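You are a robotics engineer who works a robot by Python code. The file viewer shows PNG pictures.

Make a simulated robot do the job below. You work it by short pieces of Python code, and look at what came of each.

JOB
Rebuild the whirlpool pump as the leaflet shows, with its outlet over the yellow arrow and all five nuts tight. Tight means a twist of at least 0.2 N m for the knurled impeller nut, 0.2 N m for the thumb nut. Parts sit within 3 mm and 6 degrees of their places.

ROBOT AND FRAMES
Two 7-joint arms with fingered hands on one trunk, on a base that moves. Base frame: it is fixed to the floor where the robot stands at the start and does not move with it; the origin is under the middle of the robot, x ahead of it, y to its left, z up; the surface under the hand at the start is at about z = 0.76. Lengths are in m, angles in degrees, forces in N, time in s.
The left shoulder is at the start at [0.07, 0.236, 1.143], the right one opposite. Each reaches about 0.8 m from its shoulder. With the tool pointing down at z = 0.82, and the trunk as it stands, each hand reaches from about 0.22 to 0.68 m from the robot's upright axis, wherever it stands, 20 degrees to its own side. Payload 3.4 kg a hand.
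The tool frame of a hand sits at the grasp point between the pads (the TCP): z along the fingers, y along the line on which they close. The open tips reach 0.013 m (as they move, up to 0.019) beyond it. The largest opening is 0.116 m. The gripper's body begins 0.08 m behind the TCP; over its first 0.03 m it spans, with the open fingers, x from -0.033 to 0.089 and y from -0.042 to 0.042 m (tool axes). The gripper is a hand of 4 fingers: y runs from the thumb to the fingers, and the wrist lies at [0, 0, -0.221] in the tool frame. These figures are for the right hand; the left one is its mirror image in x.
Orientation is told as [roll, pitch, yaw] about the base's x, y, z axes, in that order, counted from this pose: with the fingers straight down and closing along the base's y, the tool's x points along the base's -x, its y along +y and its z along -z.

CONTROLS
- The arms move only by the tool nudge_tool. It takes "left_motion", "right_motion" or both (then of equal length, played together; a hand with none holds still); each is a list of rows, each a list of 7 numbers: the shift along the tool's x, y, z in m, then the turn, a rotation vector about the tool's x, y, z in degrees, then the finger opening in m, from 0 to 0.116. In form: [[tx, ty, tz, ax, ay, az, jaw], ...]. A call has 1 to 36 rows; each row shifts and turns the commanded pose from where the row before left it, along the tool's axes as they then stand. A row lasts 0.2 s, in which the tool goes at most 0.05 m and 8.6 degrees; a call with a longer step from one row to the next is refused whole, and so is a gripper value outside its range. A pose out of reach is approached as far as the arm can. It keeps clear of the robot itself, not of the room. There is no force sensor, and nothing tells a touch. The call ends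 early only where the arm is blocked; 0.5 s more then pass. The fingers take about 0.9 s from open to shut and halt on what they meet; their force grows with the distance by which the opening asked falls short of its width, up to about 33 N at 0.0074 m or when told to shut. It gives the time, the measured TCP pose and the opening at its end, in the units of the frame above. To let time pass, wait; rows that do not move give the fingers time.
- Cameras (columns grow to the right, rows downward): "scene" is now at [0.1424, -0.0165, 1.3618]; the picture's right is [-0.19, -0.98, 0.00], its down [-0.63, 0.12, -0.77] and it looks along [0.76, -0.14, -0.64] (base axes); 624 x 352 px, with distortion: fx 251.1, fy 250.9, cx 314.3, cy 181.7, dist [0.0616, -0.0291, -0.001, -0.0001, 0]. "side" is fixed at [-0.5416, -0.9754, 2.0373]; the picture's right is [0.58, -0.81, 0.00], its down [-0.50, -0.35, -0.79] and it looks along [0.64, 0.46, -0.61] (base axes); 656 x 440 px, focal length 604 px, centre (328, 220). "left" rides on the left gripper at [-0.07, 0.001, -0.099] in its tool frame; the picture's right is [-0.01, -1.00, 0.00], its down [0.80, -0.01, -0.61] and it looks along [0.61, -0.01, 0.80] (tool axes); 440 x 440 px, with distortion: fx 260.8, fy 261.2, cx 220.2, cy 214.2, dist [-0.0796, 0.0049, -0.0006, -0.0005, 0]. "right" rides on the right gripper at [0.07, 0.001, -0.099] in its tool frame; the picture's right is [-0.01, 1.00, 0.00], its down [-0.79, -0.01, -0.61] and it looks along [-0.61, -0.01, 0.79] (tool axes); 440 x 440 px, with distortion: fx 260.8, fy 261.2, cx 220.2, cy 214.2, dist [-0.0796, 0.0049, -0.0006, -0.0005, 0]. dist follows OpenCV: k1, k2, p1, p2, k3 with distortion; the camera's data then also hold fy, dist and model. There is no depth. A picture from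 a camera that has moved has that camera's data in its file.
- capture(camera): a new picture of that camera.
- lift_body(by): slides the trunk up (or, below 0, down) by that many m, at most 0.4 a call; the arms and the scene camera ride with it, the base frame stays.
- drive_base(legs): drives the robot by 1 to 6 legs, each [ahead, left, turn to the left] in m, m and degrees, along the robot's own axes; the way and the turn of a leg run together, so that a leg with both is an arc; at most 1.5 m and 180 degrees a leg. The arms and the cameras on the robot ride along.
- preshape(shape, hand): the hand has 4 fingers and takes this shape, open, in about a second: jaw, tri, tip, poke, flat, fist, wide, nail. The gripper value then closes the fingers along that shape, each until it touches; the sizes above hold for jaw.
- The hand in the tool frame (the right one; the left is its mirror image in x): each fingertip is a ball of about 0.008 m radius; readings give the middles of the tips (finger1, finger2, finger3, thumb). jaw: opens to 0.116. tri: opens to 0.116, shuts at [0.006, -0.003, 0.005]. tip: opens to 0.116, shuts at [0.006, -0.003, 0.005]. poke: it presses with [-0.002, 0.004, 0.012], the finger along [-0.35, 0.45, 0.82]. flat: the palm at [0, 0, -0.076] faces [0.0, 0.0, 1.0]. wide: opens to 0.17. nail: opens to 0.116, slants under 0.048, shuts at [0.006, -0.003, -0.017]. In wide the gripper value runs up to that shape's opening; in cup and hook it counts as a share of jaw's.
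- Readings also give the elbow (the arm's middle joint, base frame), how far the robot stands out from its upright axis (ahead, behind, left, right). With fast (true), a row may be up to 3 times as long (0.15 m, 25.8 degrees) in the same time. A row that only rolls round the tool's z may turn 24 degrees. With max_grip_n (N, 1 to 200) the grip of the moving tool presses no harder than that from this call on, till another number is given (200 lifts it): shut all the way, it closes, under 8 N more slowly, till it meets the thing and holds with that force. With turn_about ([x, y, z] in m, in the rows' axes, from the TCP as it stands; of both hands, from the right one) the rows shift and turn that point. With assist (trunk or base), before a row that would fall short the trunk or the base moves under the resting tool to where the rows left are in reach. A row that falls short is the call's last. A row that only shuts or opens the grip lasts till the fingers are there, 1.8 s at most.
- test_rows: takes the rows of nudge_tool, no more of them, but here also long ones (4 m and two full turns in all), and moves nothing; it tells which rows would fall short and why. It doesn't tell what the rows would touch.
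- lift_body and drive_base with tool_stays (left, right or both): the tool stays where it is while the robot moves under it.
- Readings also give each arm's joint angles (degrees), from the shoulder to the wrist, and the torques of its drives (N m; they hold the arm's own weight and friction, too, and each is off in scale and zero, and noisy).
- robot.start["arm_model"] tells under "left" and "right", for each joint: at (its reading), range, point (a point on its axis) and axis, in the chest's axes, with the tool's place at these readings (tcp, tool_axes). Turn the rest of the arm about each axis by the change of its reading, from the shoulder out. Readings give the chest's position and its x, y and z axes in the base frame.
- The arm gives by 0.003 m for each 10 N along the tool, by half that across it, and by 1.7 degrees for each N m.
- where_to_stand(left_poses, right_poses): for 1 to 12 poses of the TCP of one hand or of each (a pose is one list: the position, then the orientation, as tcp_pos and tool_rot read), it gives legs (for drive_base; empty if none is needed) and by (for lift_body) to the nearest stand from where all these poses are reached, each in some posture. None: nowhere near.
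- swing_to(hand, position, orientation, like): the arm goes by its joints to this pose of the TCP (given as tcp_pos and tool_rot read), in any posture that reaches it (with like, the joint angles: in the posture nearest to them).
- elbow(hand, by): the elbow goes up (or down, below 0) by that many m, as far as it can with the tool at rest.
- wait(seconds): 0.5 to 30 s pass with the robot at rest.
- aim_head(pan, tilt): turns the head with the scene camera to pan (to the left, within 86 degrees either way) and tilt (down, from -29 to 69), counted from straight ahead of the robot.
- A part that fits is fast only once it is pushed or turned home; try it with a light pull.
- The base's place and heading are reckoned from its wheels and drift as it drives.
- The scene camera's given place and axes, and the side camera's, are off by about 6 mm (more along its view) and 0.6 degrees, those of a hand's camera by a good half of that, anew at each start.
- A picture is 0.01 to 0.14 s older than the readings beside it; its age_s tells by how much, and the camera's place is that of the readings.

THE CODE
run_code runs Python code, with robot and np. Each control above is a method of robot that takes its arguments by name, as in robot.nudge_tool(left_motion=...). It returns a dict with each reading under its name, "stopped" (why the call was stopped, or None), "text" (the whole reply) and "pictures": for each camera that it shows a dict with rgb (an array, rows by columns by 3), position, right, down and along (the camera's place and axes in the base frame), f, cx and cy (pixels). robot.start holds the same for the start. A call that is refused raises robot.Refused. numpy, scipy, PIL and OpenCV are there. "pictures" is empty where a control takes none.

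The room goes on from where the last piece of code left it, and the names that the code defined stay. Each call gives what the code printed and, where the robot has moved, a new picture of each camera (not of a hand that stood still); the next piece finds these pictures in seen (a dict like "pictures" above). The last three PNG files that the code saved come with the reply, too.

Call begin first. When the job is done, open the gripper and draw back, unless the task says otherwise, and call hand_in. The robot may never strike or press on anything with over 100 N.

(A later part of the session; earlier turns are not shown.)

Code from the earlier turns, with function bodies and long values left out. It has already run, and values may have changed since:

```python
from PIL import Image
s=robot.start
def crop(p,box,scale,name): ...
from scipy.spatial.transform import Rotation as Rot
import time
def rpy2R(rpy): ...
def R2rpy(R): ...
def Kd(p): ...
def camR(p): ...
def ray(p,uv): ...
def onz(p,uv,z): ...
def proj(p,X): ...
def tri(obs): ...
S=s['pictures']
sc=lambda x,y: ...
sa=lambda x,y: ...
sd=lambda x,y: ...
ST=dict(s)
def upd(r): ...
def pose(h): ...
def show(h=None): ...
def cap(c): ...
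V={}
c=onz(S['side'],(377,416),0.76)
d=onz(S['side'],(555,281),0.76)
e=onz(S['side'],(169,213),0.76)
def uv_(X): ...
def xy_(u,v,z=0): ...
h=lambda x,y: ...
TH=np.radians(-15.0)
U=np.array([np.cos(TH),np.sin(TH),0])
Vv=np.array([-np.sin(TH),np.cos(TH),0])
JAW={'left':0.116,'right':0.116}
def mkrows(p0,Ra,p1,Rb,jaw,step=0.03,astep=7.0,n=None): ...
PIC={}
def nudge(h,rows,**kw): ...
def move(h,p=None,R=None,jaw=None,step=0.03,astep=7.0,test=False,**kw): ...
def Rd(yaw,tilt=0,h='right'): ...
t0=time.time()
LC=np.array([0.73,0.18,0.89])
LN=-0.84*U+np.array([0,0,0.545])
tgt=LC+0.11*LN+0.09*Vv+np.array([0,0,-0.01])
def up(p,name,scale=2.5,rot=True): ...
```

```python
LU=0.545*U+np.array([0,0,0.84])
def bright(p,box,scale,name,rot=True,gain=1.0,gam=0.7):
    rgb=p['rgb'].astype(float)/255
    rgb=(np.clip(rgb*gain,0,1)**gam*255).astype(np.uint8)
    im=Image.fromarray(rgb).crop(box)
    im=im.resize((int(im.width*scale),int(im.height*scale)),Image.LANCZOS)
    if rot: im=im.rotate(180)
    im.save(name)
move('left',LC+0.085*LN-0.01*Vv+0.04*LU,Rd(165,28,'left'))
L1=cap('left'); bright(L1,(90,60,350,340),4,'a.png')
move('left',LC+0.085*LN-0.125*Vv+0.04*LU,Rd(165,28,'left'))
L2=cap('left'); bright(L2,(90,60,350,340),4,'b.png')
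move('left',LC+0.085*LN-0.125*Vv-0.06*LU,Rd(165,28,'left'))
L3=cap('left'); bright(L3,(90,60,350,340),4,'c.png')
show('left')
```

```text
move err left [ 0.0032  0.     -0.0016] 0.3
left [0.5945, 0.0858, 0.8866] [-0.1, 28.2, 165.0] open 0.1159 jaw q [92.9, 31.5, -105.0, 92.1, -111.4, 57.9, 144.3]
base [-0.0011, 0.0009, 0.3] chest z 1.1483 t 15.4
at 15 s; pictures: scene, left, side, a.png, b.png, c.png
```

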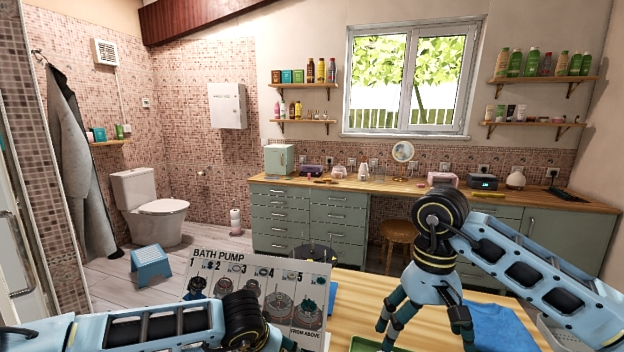

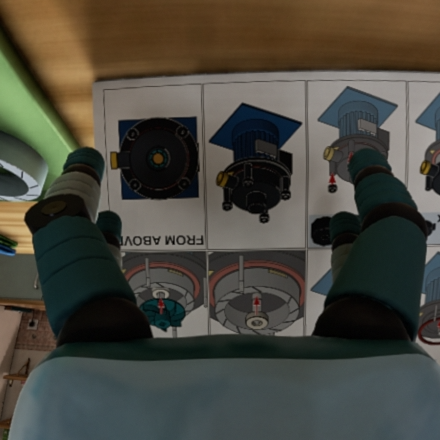

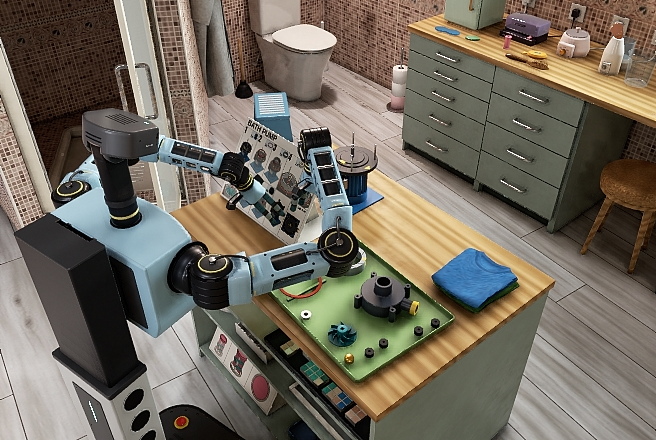

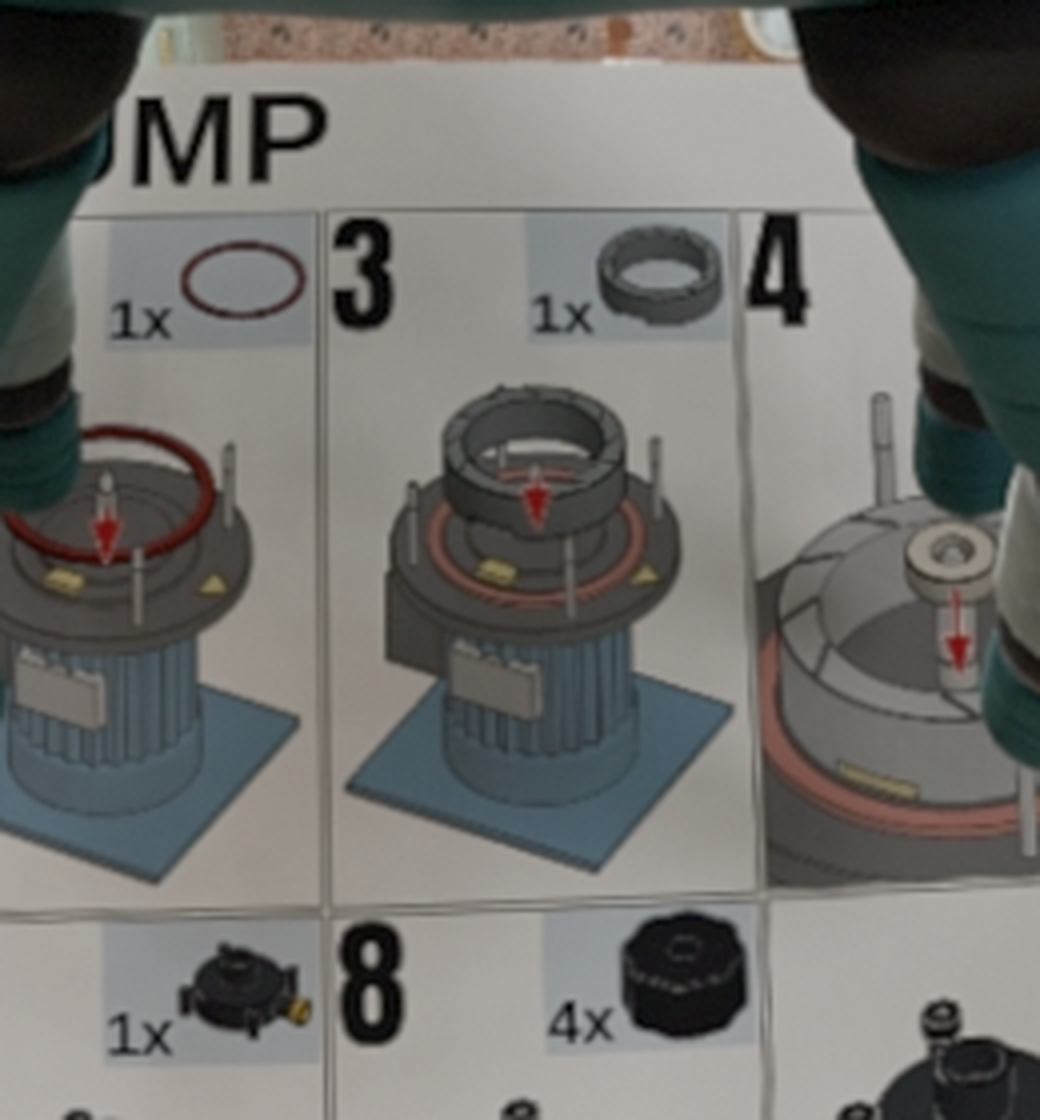

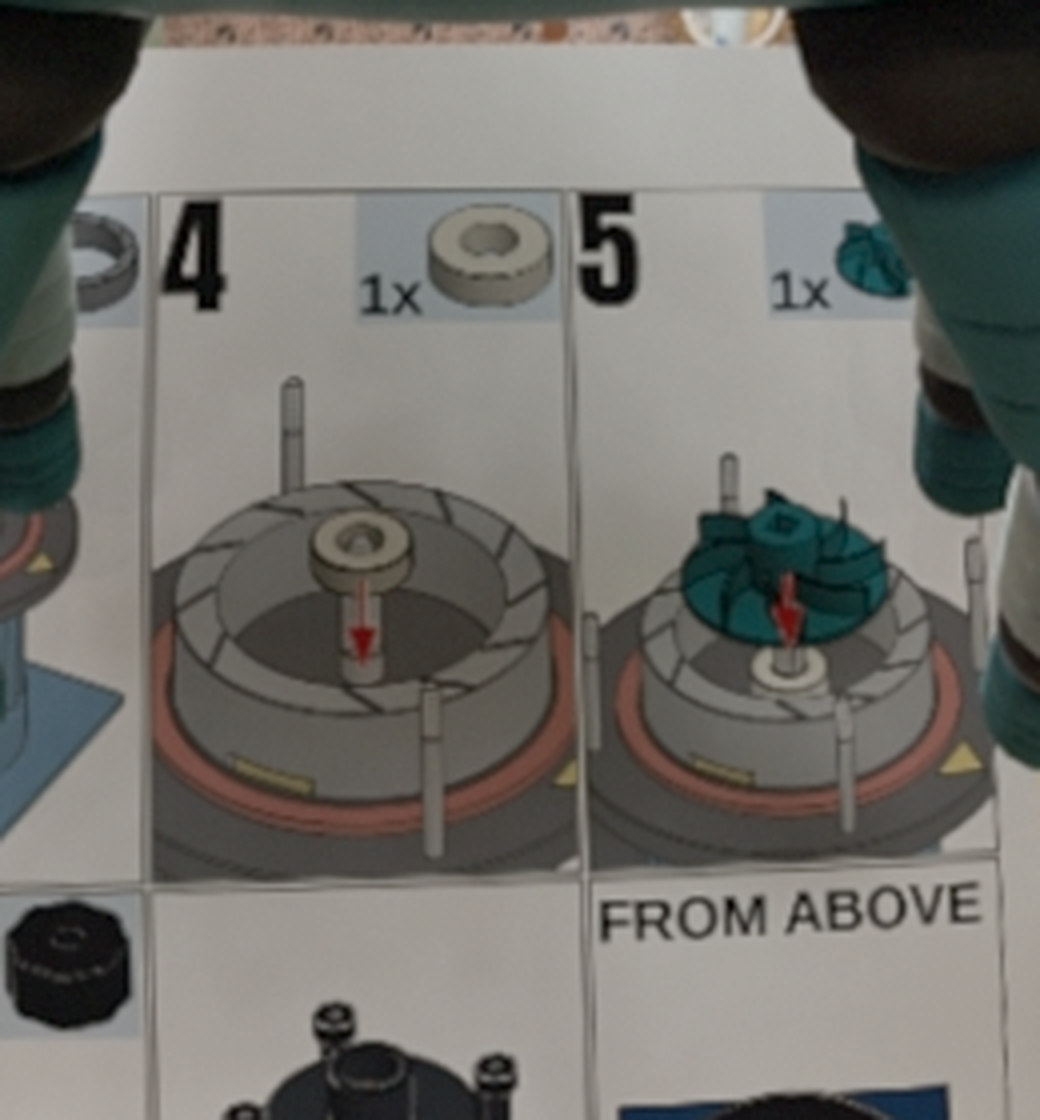

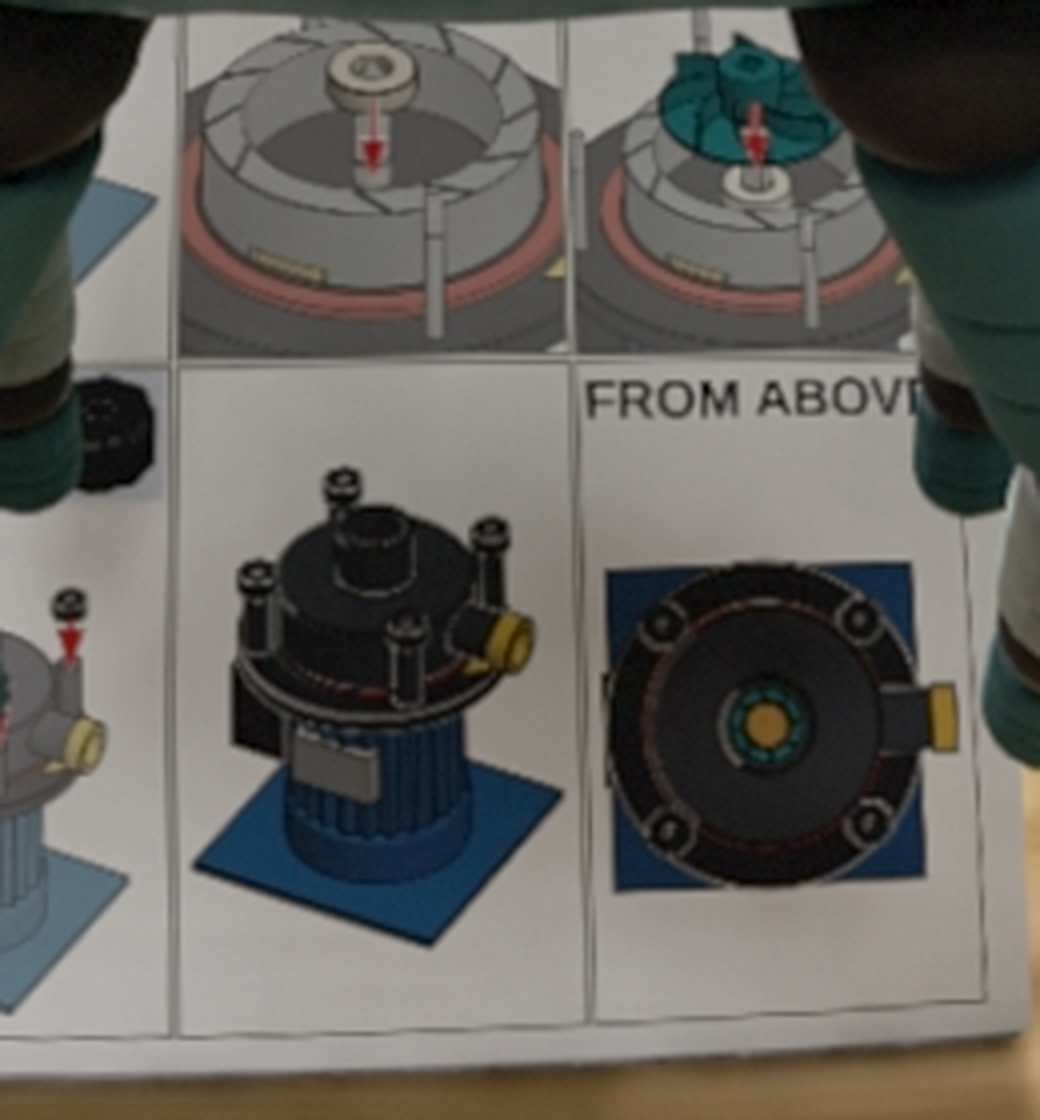

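```python
move('left',[0.50,0.18,0.97],Rd(165,20,'left'))
move('left',[0.42,0.22,1.03],Rd(165,0,'left'))
X,e=tri([(S['left'],(249,137)),(S['side'],(181,423))]);print(X,e)
for uv in [(223,135),(235,115),(275,110),(320,116),(335,135),(322,200),(224,200)]:
    print(uv,onz(S['left'],uv,X[2]))
upd(robot.aim_head(pan=0,tilt=60))
crop(S['left'],(200,80,360,240),5,'a.png')
show()
```

```text
move err left [0.0025 0.0021 0.0012] 0.3
[0.1421 0.1167 0.2603] [[-0.5, 0.4], [0.7, -0.0]]
(223, 135) [0.1501 0.2099 0.2603]
(235, 115) [0.2223 0.1693 0.2603]
(275, 110) [0.2418 0.0323 0.2603]
(320, 116) [ 0.2256 -0.1295  0.2603]
(335, 135) [ 0.1585 -0.2013  0.2603]
(322, 200) [-0.1295 -0.2213  0.2603]
(224, 200) [-0.134   0.2013  0.2603]
left [0.419, 0.2179, 1.0313] [-0.2, -0.4, 165.0] open 0.1159 jaw q [111.9, 58.1, -96.1, 114.5, -74.4, 96.8, 131.7]
right [0.4949, -0.1892, 1.0502] [0.0, 0.2, 0.0] open 0.116 jaw q [85.9, 39.0, -62.9, 92.0, -92.6, 114.6, 141.6]
base [-0.0011, 0.0009, 0.3] chest z 1.1511 t 20.2
at 20 s; pictures: scene, left, side, a.png
```

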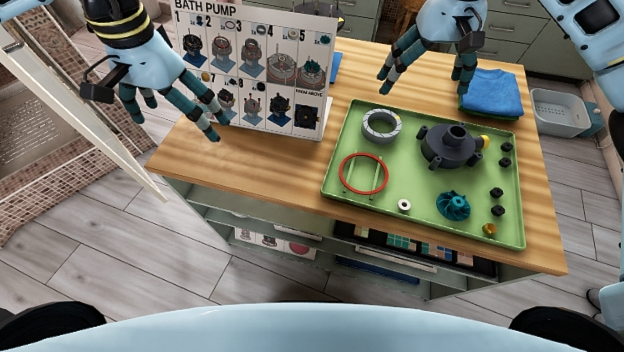

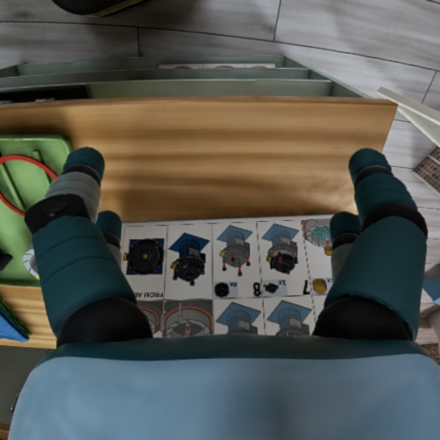

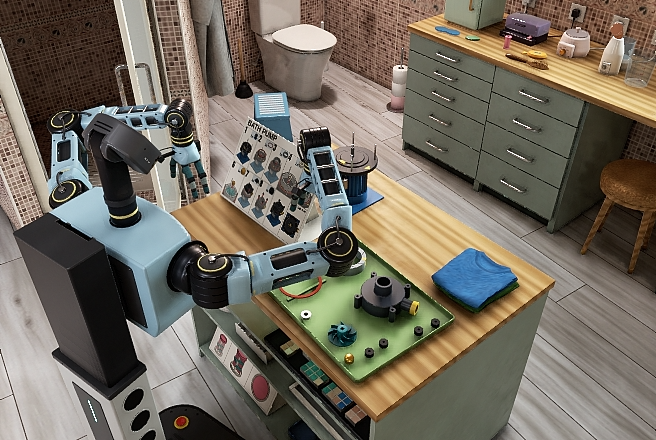

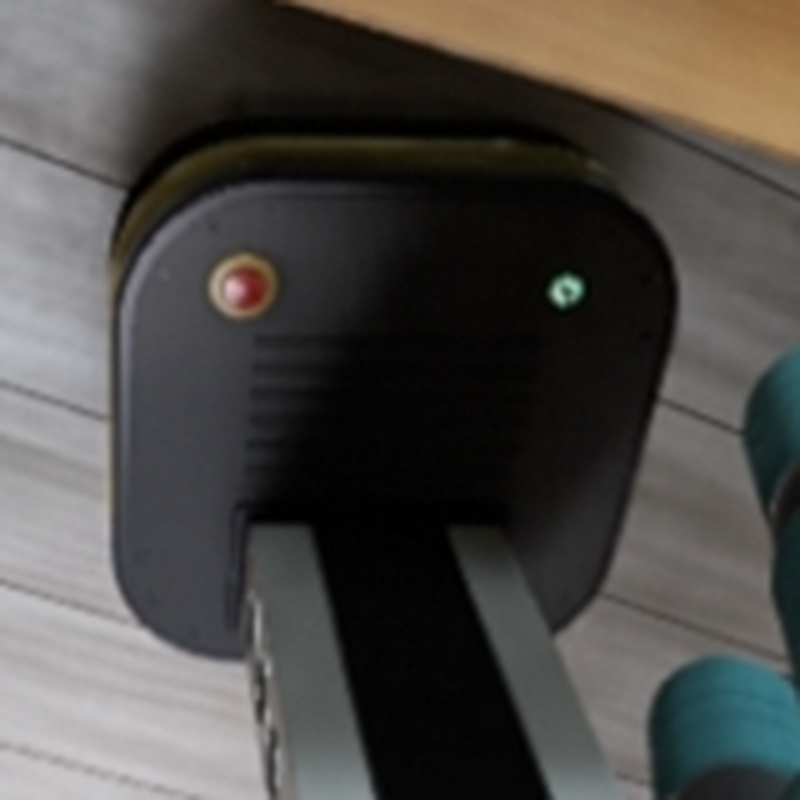

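```python
def drive(legs,**kw):
    r=upd(robot.drive_base(legs=[[float(x) for x in l] for l in legs],**kw)); return r
def base():
    x,y,hd=ST['robot x, y, heading']; return np.array([x,y,0.]),hd
def leg_to(X,head):
    b,hd=base(); d=np.array([X[0],X[1],0])-b; a=np.radians(hd)
    return [d[0]*np.cos(a)+d[1]*np.sin(a),-d[0]*np.sin(a)+d[1]*np.cos(a),(head-hd+180)%360-180]
t0=time.time()
drive([[0,0,-15.3]]); show()
l=leg_to(xy_(0.04,-0.13),-15); print(l)
drive([[l[0],l[1],0]]); show(); print(time.time()-t0)
upd(robot.aim_head(pan=-80,tilt=35)); A=cap('scene'); crop(A,(0,0,624,352),2,'a.png')
upd(robot.aim_head(pan=0,tilt=55))
```

```text
left [0.4615, 0.0974, 1.0303] [-0.3, -0.3, 149.2] open 0.1159 jaw q [112.0, 58.2, -96.1, 114.7, -74.4, 96.9, 131.7]
right [0.427, -0.3167, 1.0508] [0.0, 0.1, -15.8] open 0.116 jaw q [85.9, 39.0, -62.9, 92.0, -92.6, 114.6, 141.6]
base [0.0023, -0.001, -15.7] chest z 1.1511 t 21.6
[np.float64(0.03910043343224345), np.float64(-0.12916130730176686), 0.6999999999999886]
left [0.4631, -0.042, 1.031] [-0.2, -0.3, 149.0] open 0.1159 jaw q [112.0, 58.2, -96.1, 114.7, -74.4, 96.9, 131.7]
right [0.4269, -0.4551, 1.0509] [-0.1, 0.0, -15.8] open 0.116 jaw q [85.9, 39.0, -62.9, 92.0, -92.6, 114.6, 141.6]
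base [0.0017, -0.1364, -15.7] chest z 1.1515 t 23.7
3.255138635635376
at 28 s; pictures: scene, right, left, side, a.png
```

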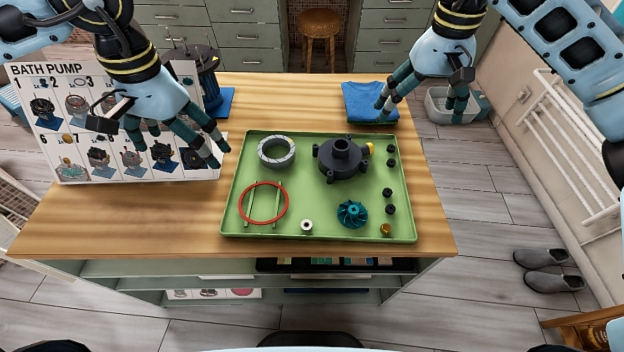

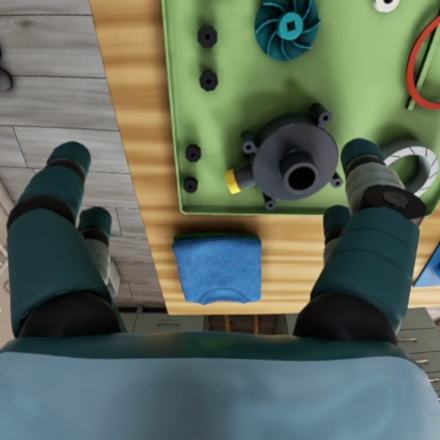

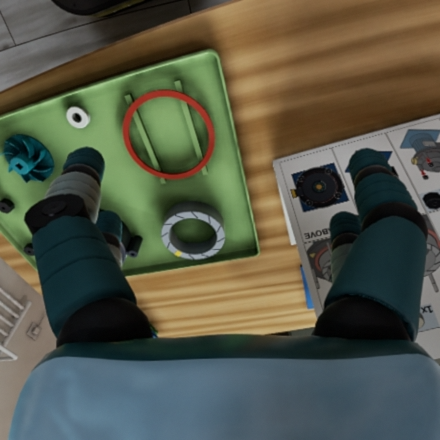

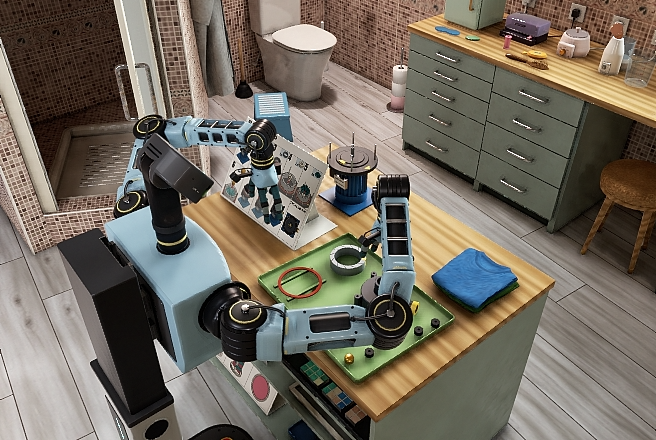

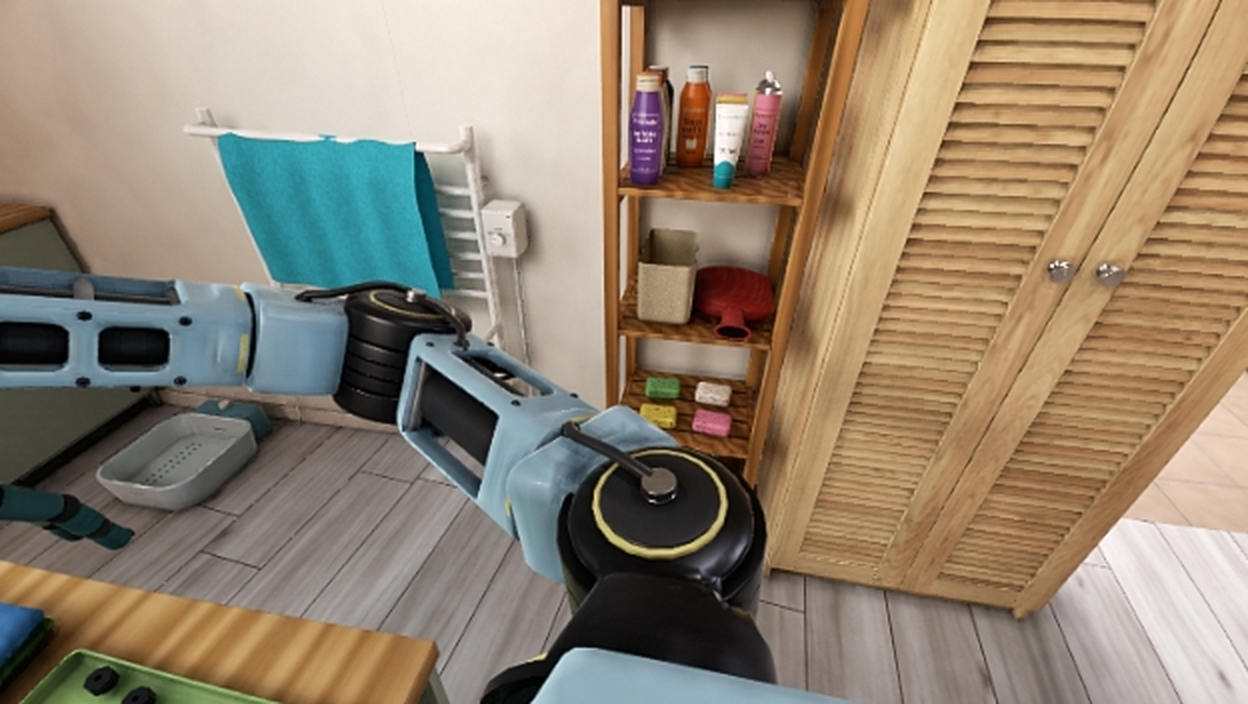

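```python
P=seen['scene']
for n,uv,z in [('boot1',(513,257),0.02),('boot2',(524,279),0.02),('boot2h',(583,285),0.02),('shelfleg',(541,324),0),('basket',(424,104),0.15),('basket',(434,125),0),('tblR',(457,255),0.76),('tblFR',(398,73),0.76),('tblL',(6,257),0.76),('stool',(307,73),0),('stool',(334,73),0),('stooltop',(320,38),0.45),('cabfoot',(382,307),0)]:
    print(n,uv_(onz(P,uv,z)))
print('ward',uv_(onz(A,h(770,568),0)),uv_(onz(A,h(1020,617),0)))
print('shelf',*[uv_(tri([(A,h(*a)),(V[0],h(*b))])[0]) for a,b in [((620,190),(945,190)),((800,200),(1190,232))]])
print('towelbar',uv_(tri([(A,h(466,127)),(V[0],h(798,120))])[0]),uv_(tri([(A,h(187,130)),(V[0],h(588,108))])[0]))
def raise_views(h,lst):
    out=[]
    for p,R in lst:
        move(h,p,R); pic=cap(h); pic['tcp']=pose(h); out.append(pic)
    return out
move('left',xy_(0.42,0.22,1.03),Rd(165,0,'left'))
TV=raise_views('right',[(xy_(0.60,-0.22,0.93),Rd(-15)),(xy_(0.47,-0.27,0.90),Rd(-15)),(xy_(0.50,-0.05,0.90),Rd(-15))])
for i,p in enumerate(TV): bright(p,(0,0,440,340),2.6,f'v{i}.png',gam=0.85)
show()
```

```text
boot1 [ 0.5935 -1.1765  0.02  ]
boot2 [ 0.4837 -1.1792  0.02  ]
boot2h [ 0.4511 -1.453   0.02  ]
shelfleg [ 0.2901 -1.1763  0.    ]
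basket [ 1.6717 -0.9544  0.15  ]
basket [ 1.6134 -1.0693  0.    ]
tblR [ 0.3605 -0.4708  0.76  ]
tblFR [ 1.0958 -0.4828  0.76  ]
tblL [0.3723 0.5719 0.76  ]
stool [ 2.3203 -0.1014  0.    ]
stool [ 2.3161 -0.3496  0.    ]
stooltop [ 2.0165 -0.2038  0.45  ]
cabfoot [ 0.3643 -0.4632  0.    ]
ward [-0.1698 -1.1803  0.    ] [-0.8303 -1.1486  0.    ]
shelf [ 0.3381 -1.5042  1.0038] [-0.0805 -1.3832  1.0342]
towelbar [ 0.9015 -1.8844  1.0555] [ 1.6901 -1.6728  1.0454]
move err left [-0.002   0.0023 -0.0026] 0.5
move err right [-0.0011  0.0032  0.002 ] 0.1
move err right [-0.0036 -0.0049  0.0013] 0.3
left [0.4602, 0.1059, 1.0268] [0.2, 0.1, 165.2] open 0.1159 jaw q [113.4, 84.6, -93.6, 118.7, -78.3, 105.8, 126.8]
right [0.4664, -0.1826, 0.9013] [-0.2, 0.2, -14.9] open 0.116 jaw q [83.7, -2.0, -85.3, 71.2, -97.5, 92.7, 161.9]
base [0.0017, -0.1364, -15.7] chest z 1.1408 t 35.4
at 35 s; pictures: scene, right, left, side, v0.png, v1.png, v2.png
```

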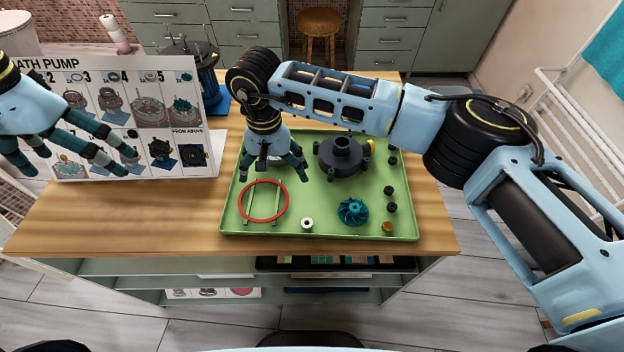

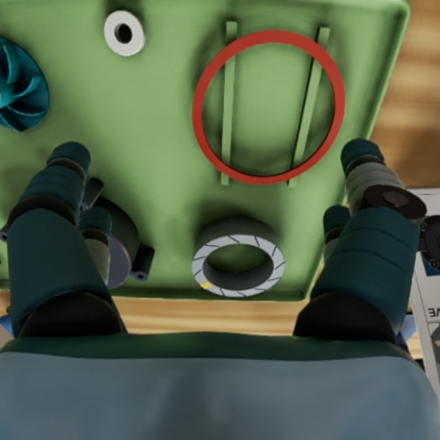

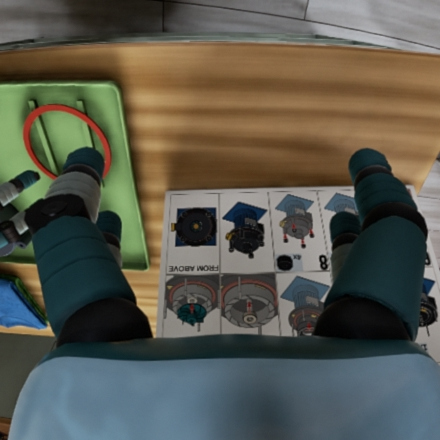

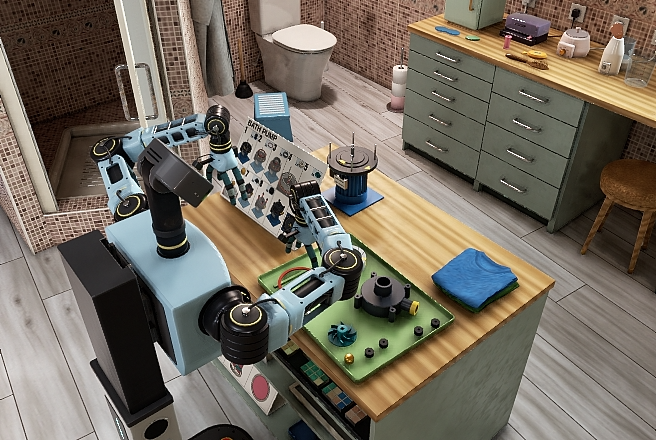

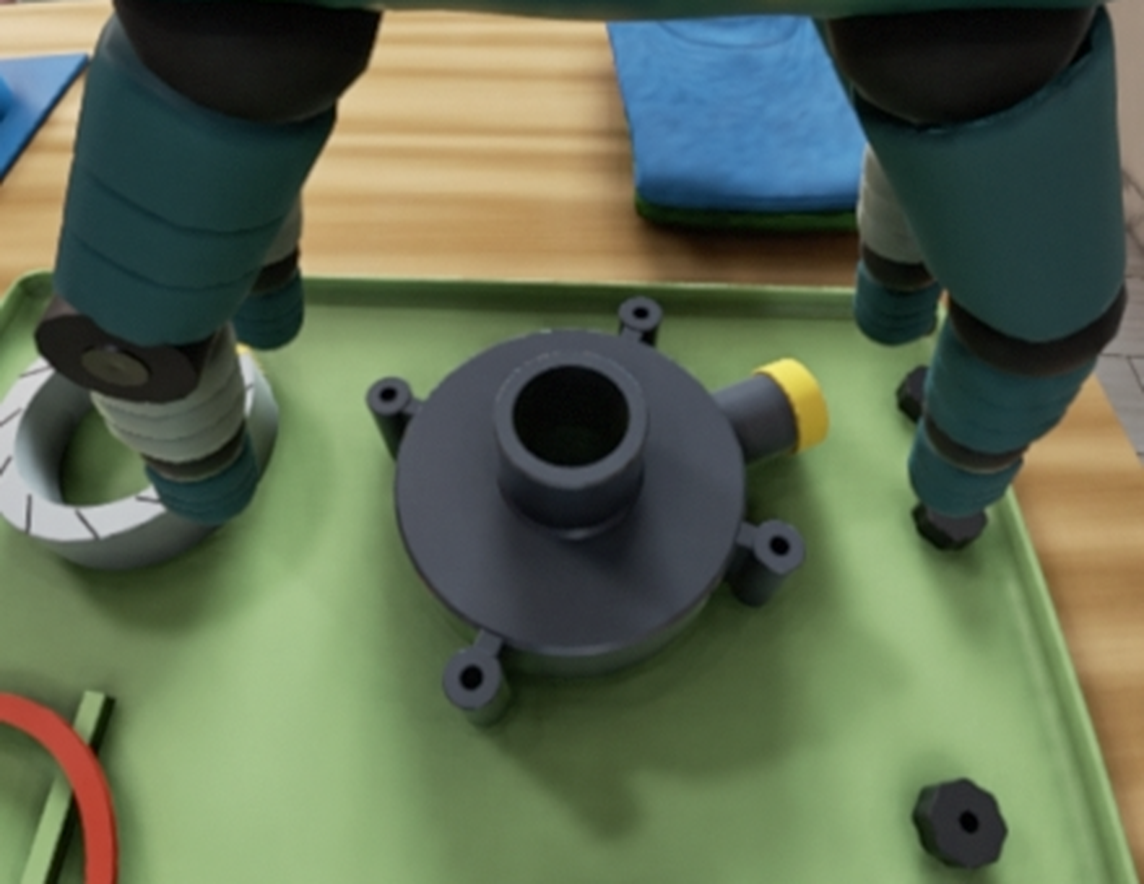

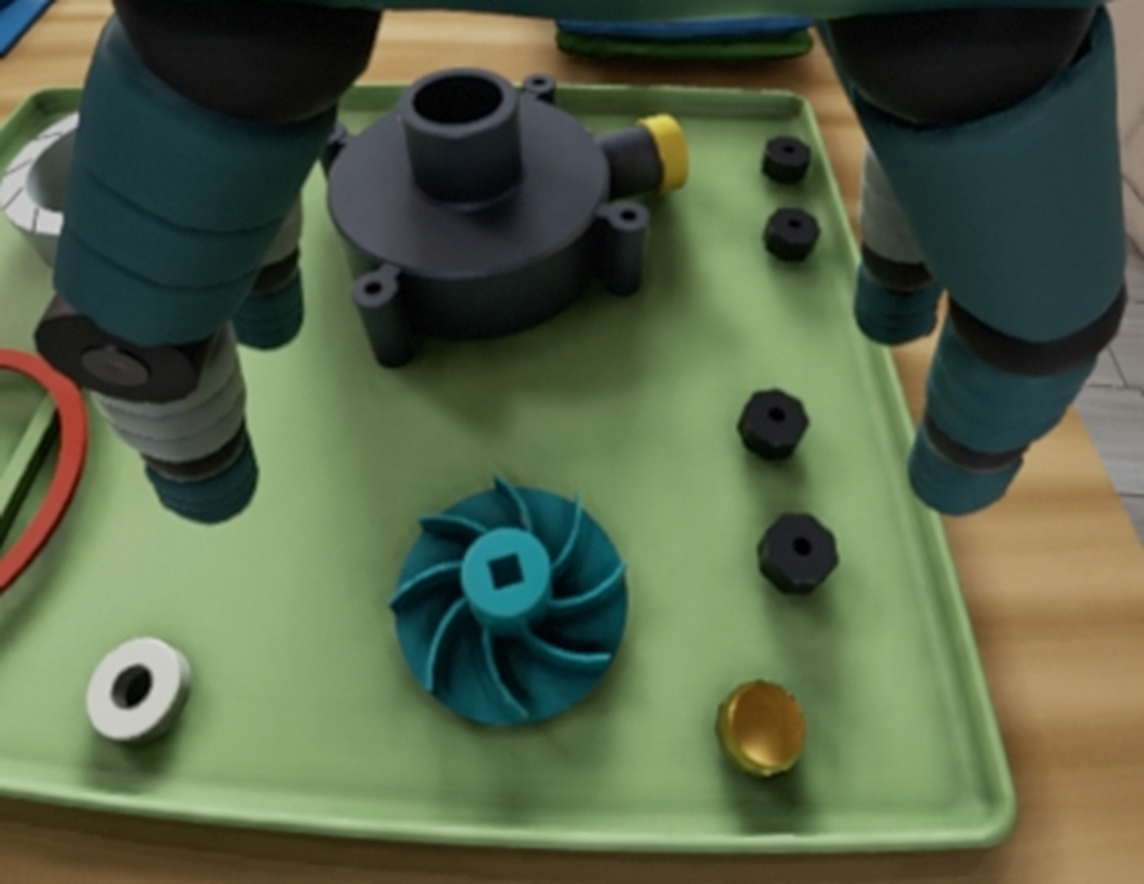

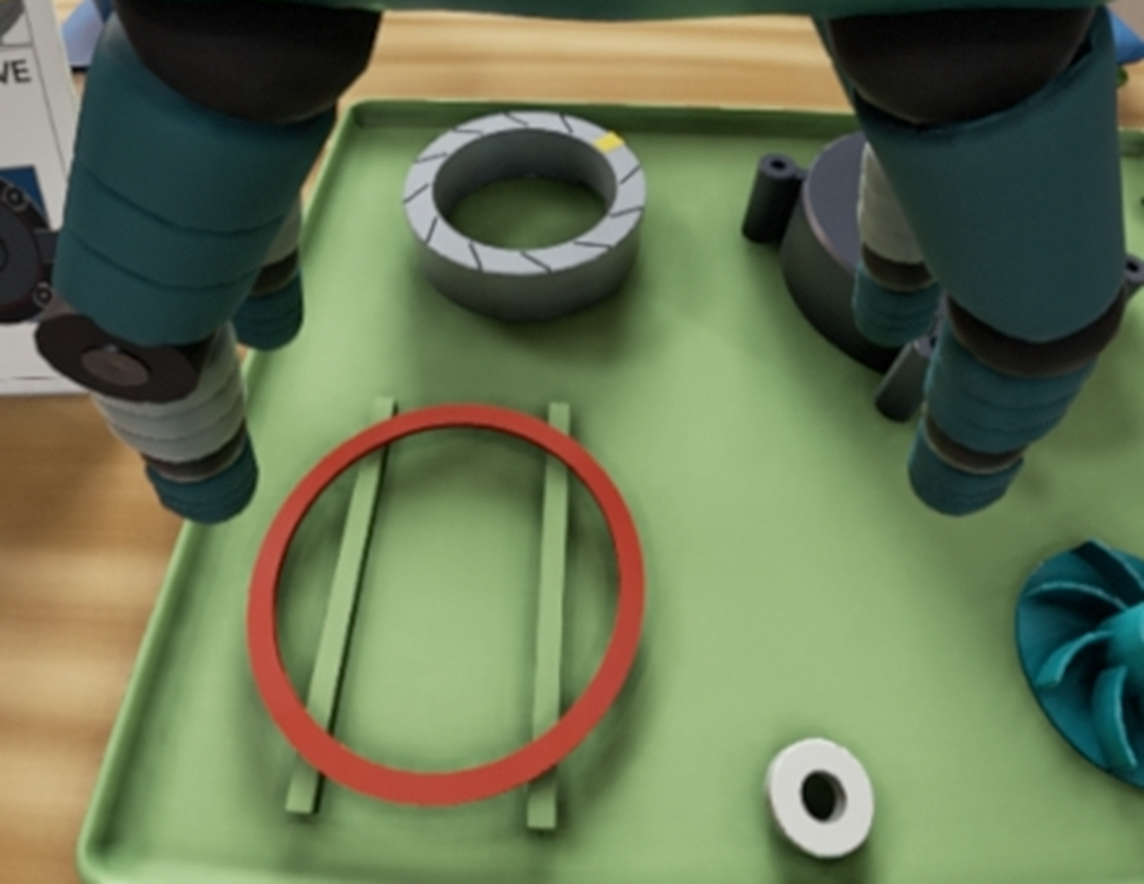

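```python
for p in TV:
    t,R=p['tcp']; print(R.T@(p['position']-t), Rot.from_matrix(R.T@camR(p)).as_rotvec(degrees=True), p['age_s'])
for k,nm in (('right','right'),('left','left')):
    p=S[k]; t=np.array(s[k+'_tcp_pos']);R=rpy2R(s[k+'_tool_rot']); print(k,R.T@(p['position']-t), Rot.from_matrix(R.T@camR(p)).as_rotvec(degrees=True))
r1=robot.capture(camera='right'); r2=robot.capture(camera='right')
for r in (r1,r2): print(r['right_tcp_pos'],r['right_tool_rot'],r['pictures']['right']['position'],r['pictures']['right']['along'],r['time_s'],r['right_joint torques'])
print(np.abs(r1['pictures']['right']['rgb'].astype(float)-r2['pictures']['right']['rgb']).mean())
g=lambda x,y,sc=2.6,W=440,H=340:(W-x/sc-.5,H-y/sc-.5)
for n,o in dict(coverA=[(0,(471,678)),(1,(374,287))],coverB=[(0,(779,546)),(1,(628,215))],coverC=[(0,(640,313)),(1,(539,81))],inlet=[(0,(571,415)),(1,(458,97))],n2=[(0,(968,821)),(1,(777,415))],seal=[(1,(133,686)),(2,(823,795))]).items():
    X,e=tri([(TV[i],g(*q)) for i,q in o]); print(n,uv_(X),e)
```

```text
[ 0.0703  0.0005 -0.0987] [-29.202  -29.3065  86.8902] 0.019
[ 0.0703  0.0015 -0.0985] [-29.0351 -29.4185  87.0161] 0.034
[ 0.0708  0.0009 -0.0982] [-29.1411 -29.4142  87.1117] 0.032
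right [ 0.0716  0.001  -0.0988] [-29.267  -29.4882  87.0151]
left [-0.0686  0.0019 -0.1006] [-28.9998  29.4422 -86.9685]
Traceback (most recent call last):
  File "code11", line 7, in <module>
    for r in (r1,r2): print(r['right_tcp_pos'],r['right_tool_rot'],r['pictures']['right']['position'],r['pictures']['right']['along'],r['time_s'],r['right_joint torques'])
                            ~^^^^^^^^^^^^^^^^^
KeyError: 'right_tcp_pos'
at 35 s; pictures: none, as the robot has not moved
```

```python
print(r1.keys(), r1['text'])
for r in (r1,r2): print(r['pictures']['right']['position'],r['pictures']['right']['along'],TV[2]['position'],TV[2]['along'])
print(np.abs(r1['pictures']['right']['rgb'].astype(float)-r2['pictures']['right']['rgb']).mean())
for i in range(3):
    r=upd(robot.wait(seconds=0.5)); p=cap('right'); print(r['right_tcp_pos'],r['right_tool_rot'],p['position'],p['along'],r['right_joint torques'])
g=lambda x,y,sc=2.6,W=440,H=340:(W-x/sc-.5,H-y/sc-.5)
for n,o in dict(coverA=[(0,(471,678)),(1,(374,287))],coverB=[(0,(779,546)),(1,(628,215))],coverC=[(0,(640,313)),(1,(539,81))],inlet=[(0,(571,415)),(1,(458,97))],n2=[(0,(968,821)),(1,(777,415))],seal=[(1,(133,686)),(2,(823,795))]).items():
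    X,e=tri([(TV[i],g(*q)) for i,q in o]); print(n,uv_(X),e)
```

```text
dict_keys(['stopped', 'text', 'taken', 'pictures']) taken
[ 0.3986 -0.1633  0.9997] [ 0.5812 -0.1639 -0.7971] [ 0.3986 -0.1633  0.9997] [ 0.5812 -0.1639 -0.7971]
[ 0.3986 -0.1633  0.9997] [ 0.5812 -0.1639 -0.7971] [ 0.3986 -0.1633  0.9997] [ 0.5812 -0.1639 -0.7971]
6.807982093663912
[0.4665, -0.1822, 0.9014] [-0.1, 0.1, -14.9] [ 0.3985 -0.1631  0.9997] [ 0.5827 -0.1629 -0.7962] [14.64, -0.77, 5.25, -0.19, -0.04, 0.08, -0.23]
[0.4665, -0.1822, 0.9014] [-0.1, 0.1, -14.9] [ 0.3985 -0.1631  0.9997] [ 0.5826 -0.1629 -0.7963] [14.51, -1.25, 5.54, -0.48, 0.06, 0.06, -0.24]
[0.4665, -0.1822, 0.9014] [-0.1, 0.1, -14.9] [ 0.3985 -0.1631  0.9997] [ 0.5826 -0.1628 -0.7963] [14.44, -1.21, 5.3, -0.01, 0.04, 0.1, -0.3]
coverA [ 0.567  -0.1916  0.8039] [[-0.4, 0.2], [0.4, -0.1]]
coverB [ 0.6071 -0.292   0.8028] [[0.1, -0.0], [-0.1, 0.0]]
coverC [ 0.7086 -0.252   0.8016] [[-0.2, 0.1], [0.1, -0.1]]
inlet [ 0.6372 -0.222   0.8403] [[-0.1, 0.1], [0.1, -0.0]]
n2 [ 0.525  -0.3455  0.7775] [[0.1, -0.0], [-0.1, 0.0]]
seal [ 0.4309 -0.1279  0.771 ] [[-0.1, 0.1], [-0.0, -0.2]]
at 37 s; pictures: scene, side
```

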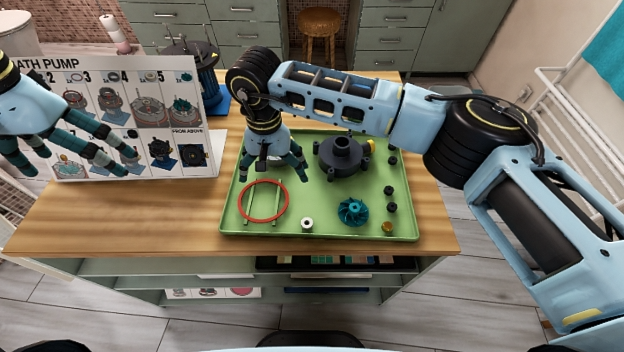

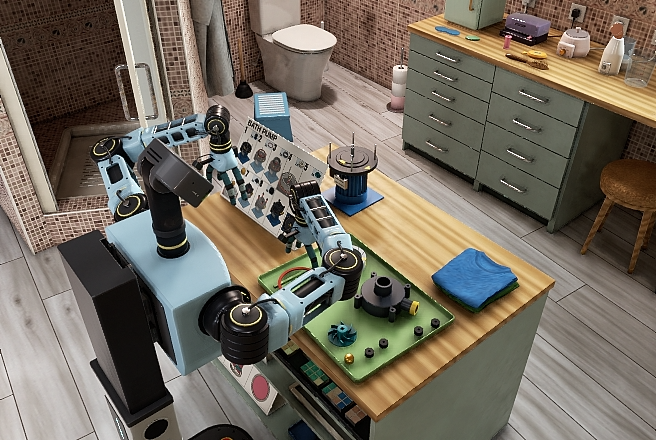

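```python
P=seen['scene']; print('base front',uv_(onz(P,(310,331),0.22)),uv_(base()[0]))
ALLV=[]
def snap(h,n=2):
    ps=[cap(h) for i in range(n)]
    p=dict(ps[-1]); p['rgb']=np.clip(np.mean([q['rgb'].astype(np.float32) for q in ps],0)+.5,0,255).astype(np.uint8)
    p['hand']=h
    if h in('left','right'):
        p['tcp']=pose(h); p['tips']=np.array(ST[h+'_fingertips']); p['shape']=ST[h+'_shape']; p['open']=ST[h+'_opening']; ALLV.append(p)
    return p
def sheet(ps,name,cols=4,rot=True,box=(0,0,440,340),scale=1):
    ims=[Image.fromarray(p['rgb'] if isinstance(p,dict) else p).crop(box) for p in ps]
    ims=[im.resize((int(im.width*scale),int(im.height*scale)),Image.LANCZOS) for im in ims]
    w,hh=ims[0].size; out=Image.new('RGB',(w*cols,hh*((len(ims)+cols-1)//cols)))
    for i,im in enumerate(ims): out.paste(im.rotate(180) if rot else im,((i%cols)*w,(i//cols)*hh))
    out.save(name)
def fwd(h,yaw):  # horizontal viewing direction of the hand camera
    a=np.radians(yaw if h=='right' else yaw+180); return np.array([np.cos(a),np.sin(a),0])
move('right',xy_(0.50,-0.25,0.93),Rd(-15))
drive([[0.04,0,0]]); 
t0=time.time()
C=xy_(0.60,-0.222,0)
CR=[]
for yaw,z,back,tilt in [(-15,0.92,0.02,0),(30,0.97,0.04,0),(75,0.90,0.0,0),(120,0.95,0.03,0),(165,0.91,0.0,0),(210,0.96,0.02,0),(255,0.91,0.02,0),(200,0.93,0.0,-12),(130,0.91,0.07,20),(60,0.91,0.07,22),(0,0.91,0.08,22),(0,0.95,-0.02,-10)]:
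    tg=C-back*fwd('right',yaw)+np.array([0,0,z])
    if yaw>150: tg=tg+0.02*U
    move('right',tg,Rd(yaw,tilt)); upd(robot.wait(seconds=0.5))
    CR.append(snap('right')); print(yaw,ST['right_joint angles'],ST['right_elbow'])
sheet(CR,'a.png'); print(time.time()-t0)
```

```text
base front [ 0.2526 -0.1202  0.22  ] [ 0.0369 -0.1313  0.    ]
move err right [ 0.003   0.0004 -0.0033] 0.4
-15 [84.5, 26.2, -82.1, 87.2, -95.3, 95.1, 149.6] [0.2625, -0.5581, 1.1176]
30 [88.7, 31.1, -79.4, 91.3, -91.1, 99.9, 104.3] [0.2501, -0.5753, 1.143]
75 [83.6, 24.2, -84.2, 81.3, -96.5, 91.8, 55.8] [0.2695, -0.547, 1.1152]
120 [88.8, 23.3, -82.5, 74.4, -92.7, 96.6, 5.3] [0.2755, -0.5458, 1.1396]
165 [85.9, 20.5, -85.1, 73.3, -94.9, 92.0, -38.3] [0.2777, -0.5354, 1.1266]
210 [90.9, 15.7, -83.5, 66.5, -91.7, 96.3, -85.1] [0.2897, -0.5135, 1.151]
255 [86.7, 17.2, -86.5, 71.0, -94.0, 91.4, -127.1] [0.2875, -0.5202, 1.13]
200 [85.2, 30.2, -82.4, 88.8, -99.2, 83.9, -67.6] [0.2498, -0.5689, 1.1238]
130 [86.2, 3.2, -79.9, 19.6, -84.7, 102.3, -38.1] [0.3073, -0.459, 1.1296]
60 [75.5, 51.9, -76.1, 100.3, -87.6, 74.4, 60.1] [0.1681, -0.6352, 1.1011]
0 [75.6, 46.1, -80.4, 125.3, -118.2, 85.0, 152.2] [0.1901, -0.6194, 1.0954]
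0 [87.2, 10.4, -78.5, 55.9, -93.6, 105.8, 119.9] [0.3004, -0.4912, 1.1355]
66.39370727539062
at 71 s; pictures: scene, right, left, side, a.png
```

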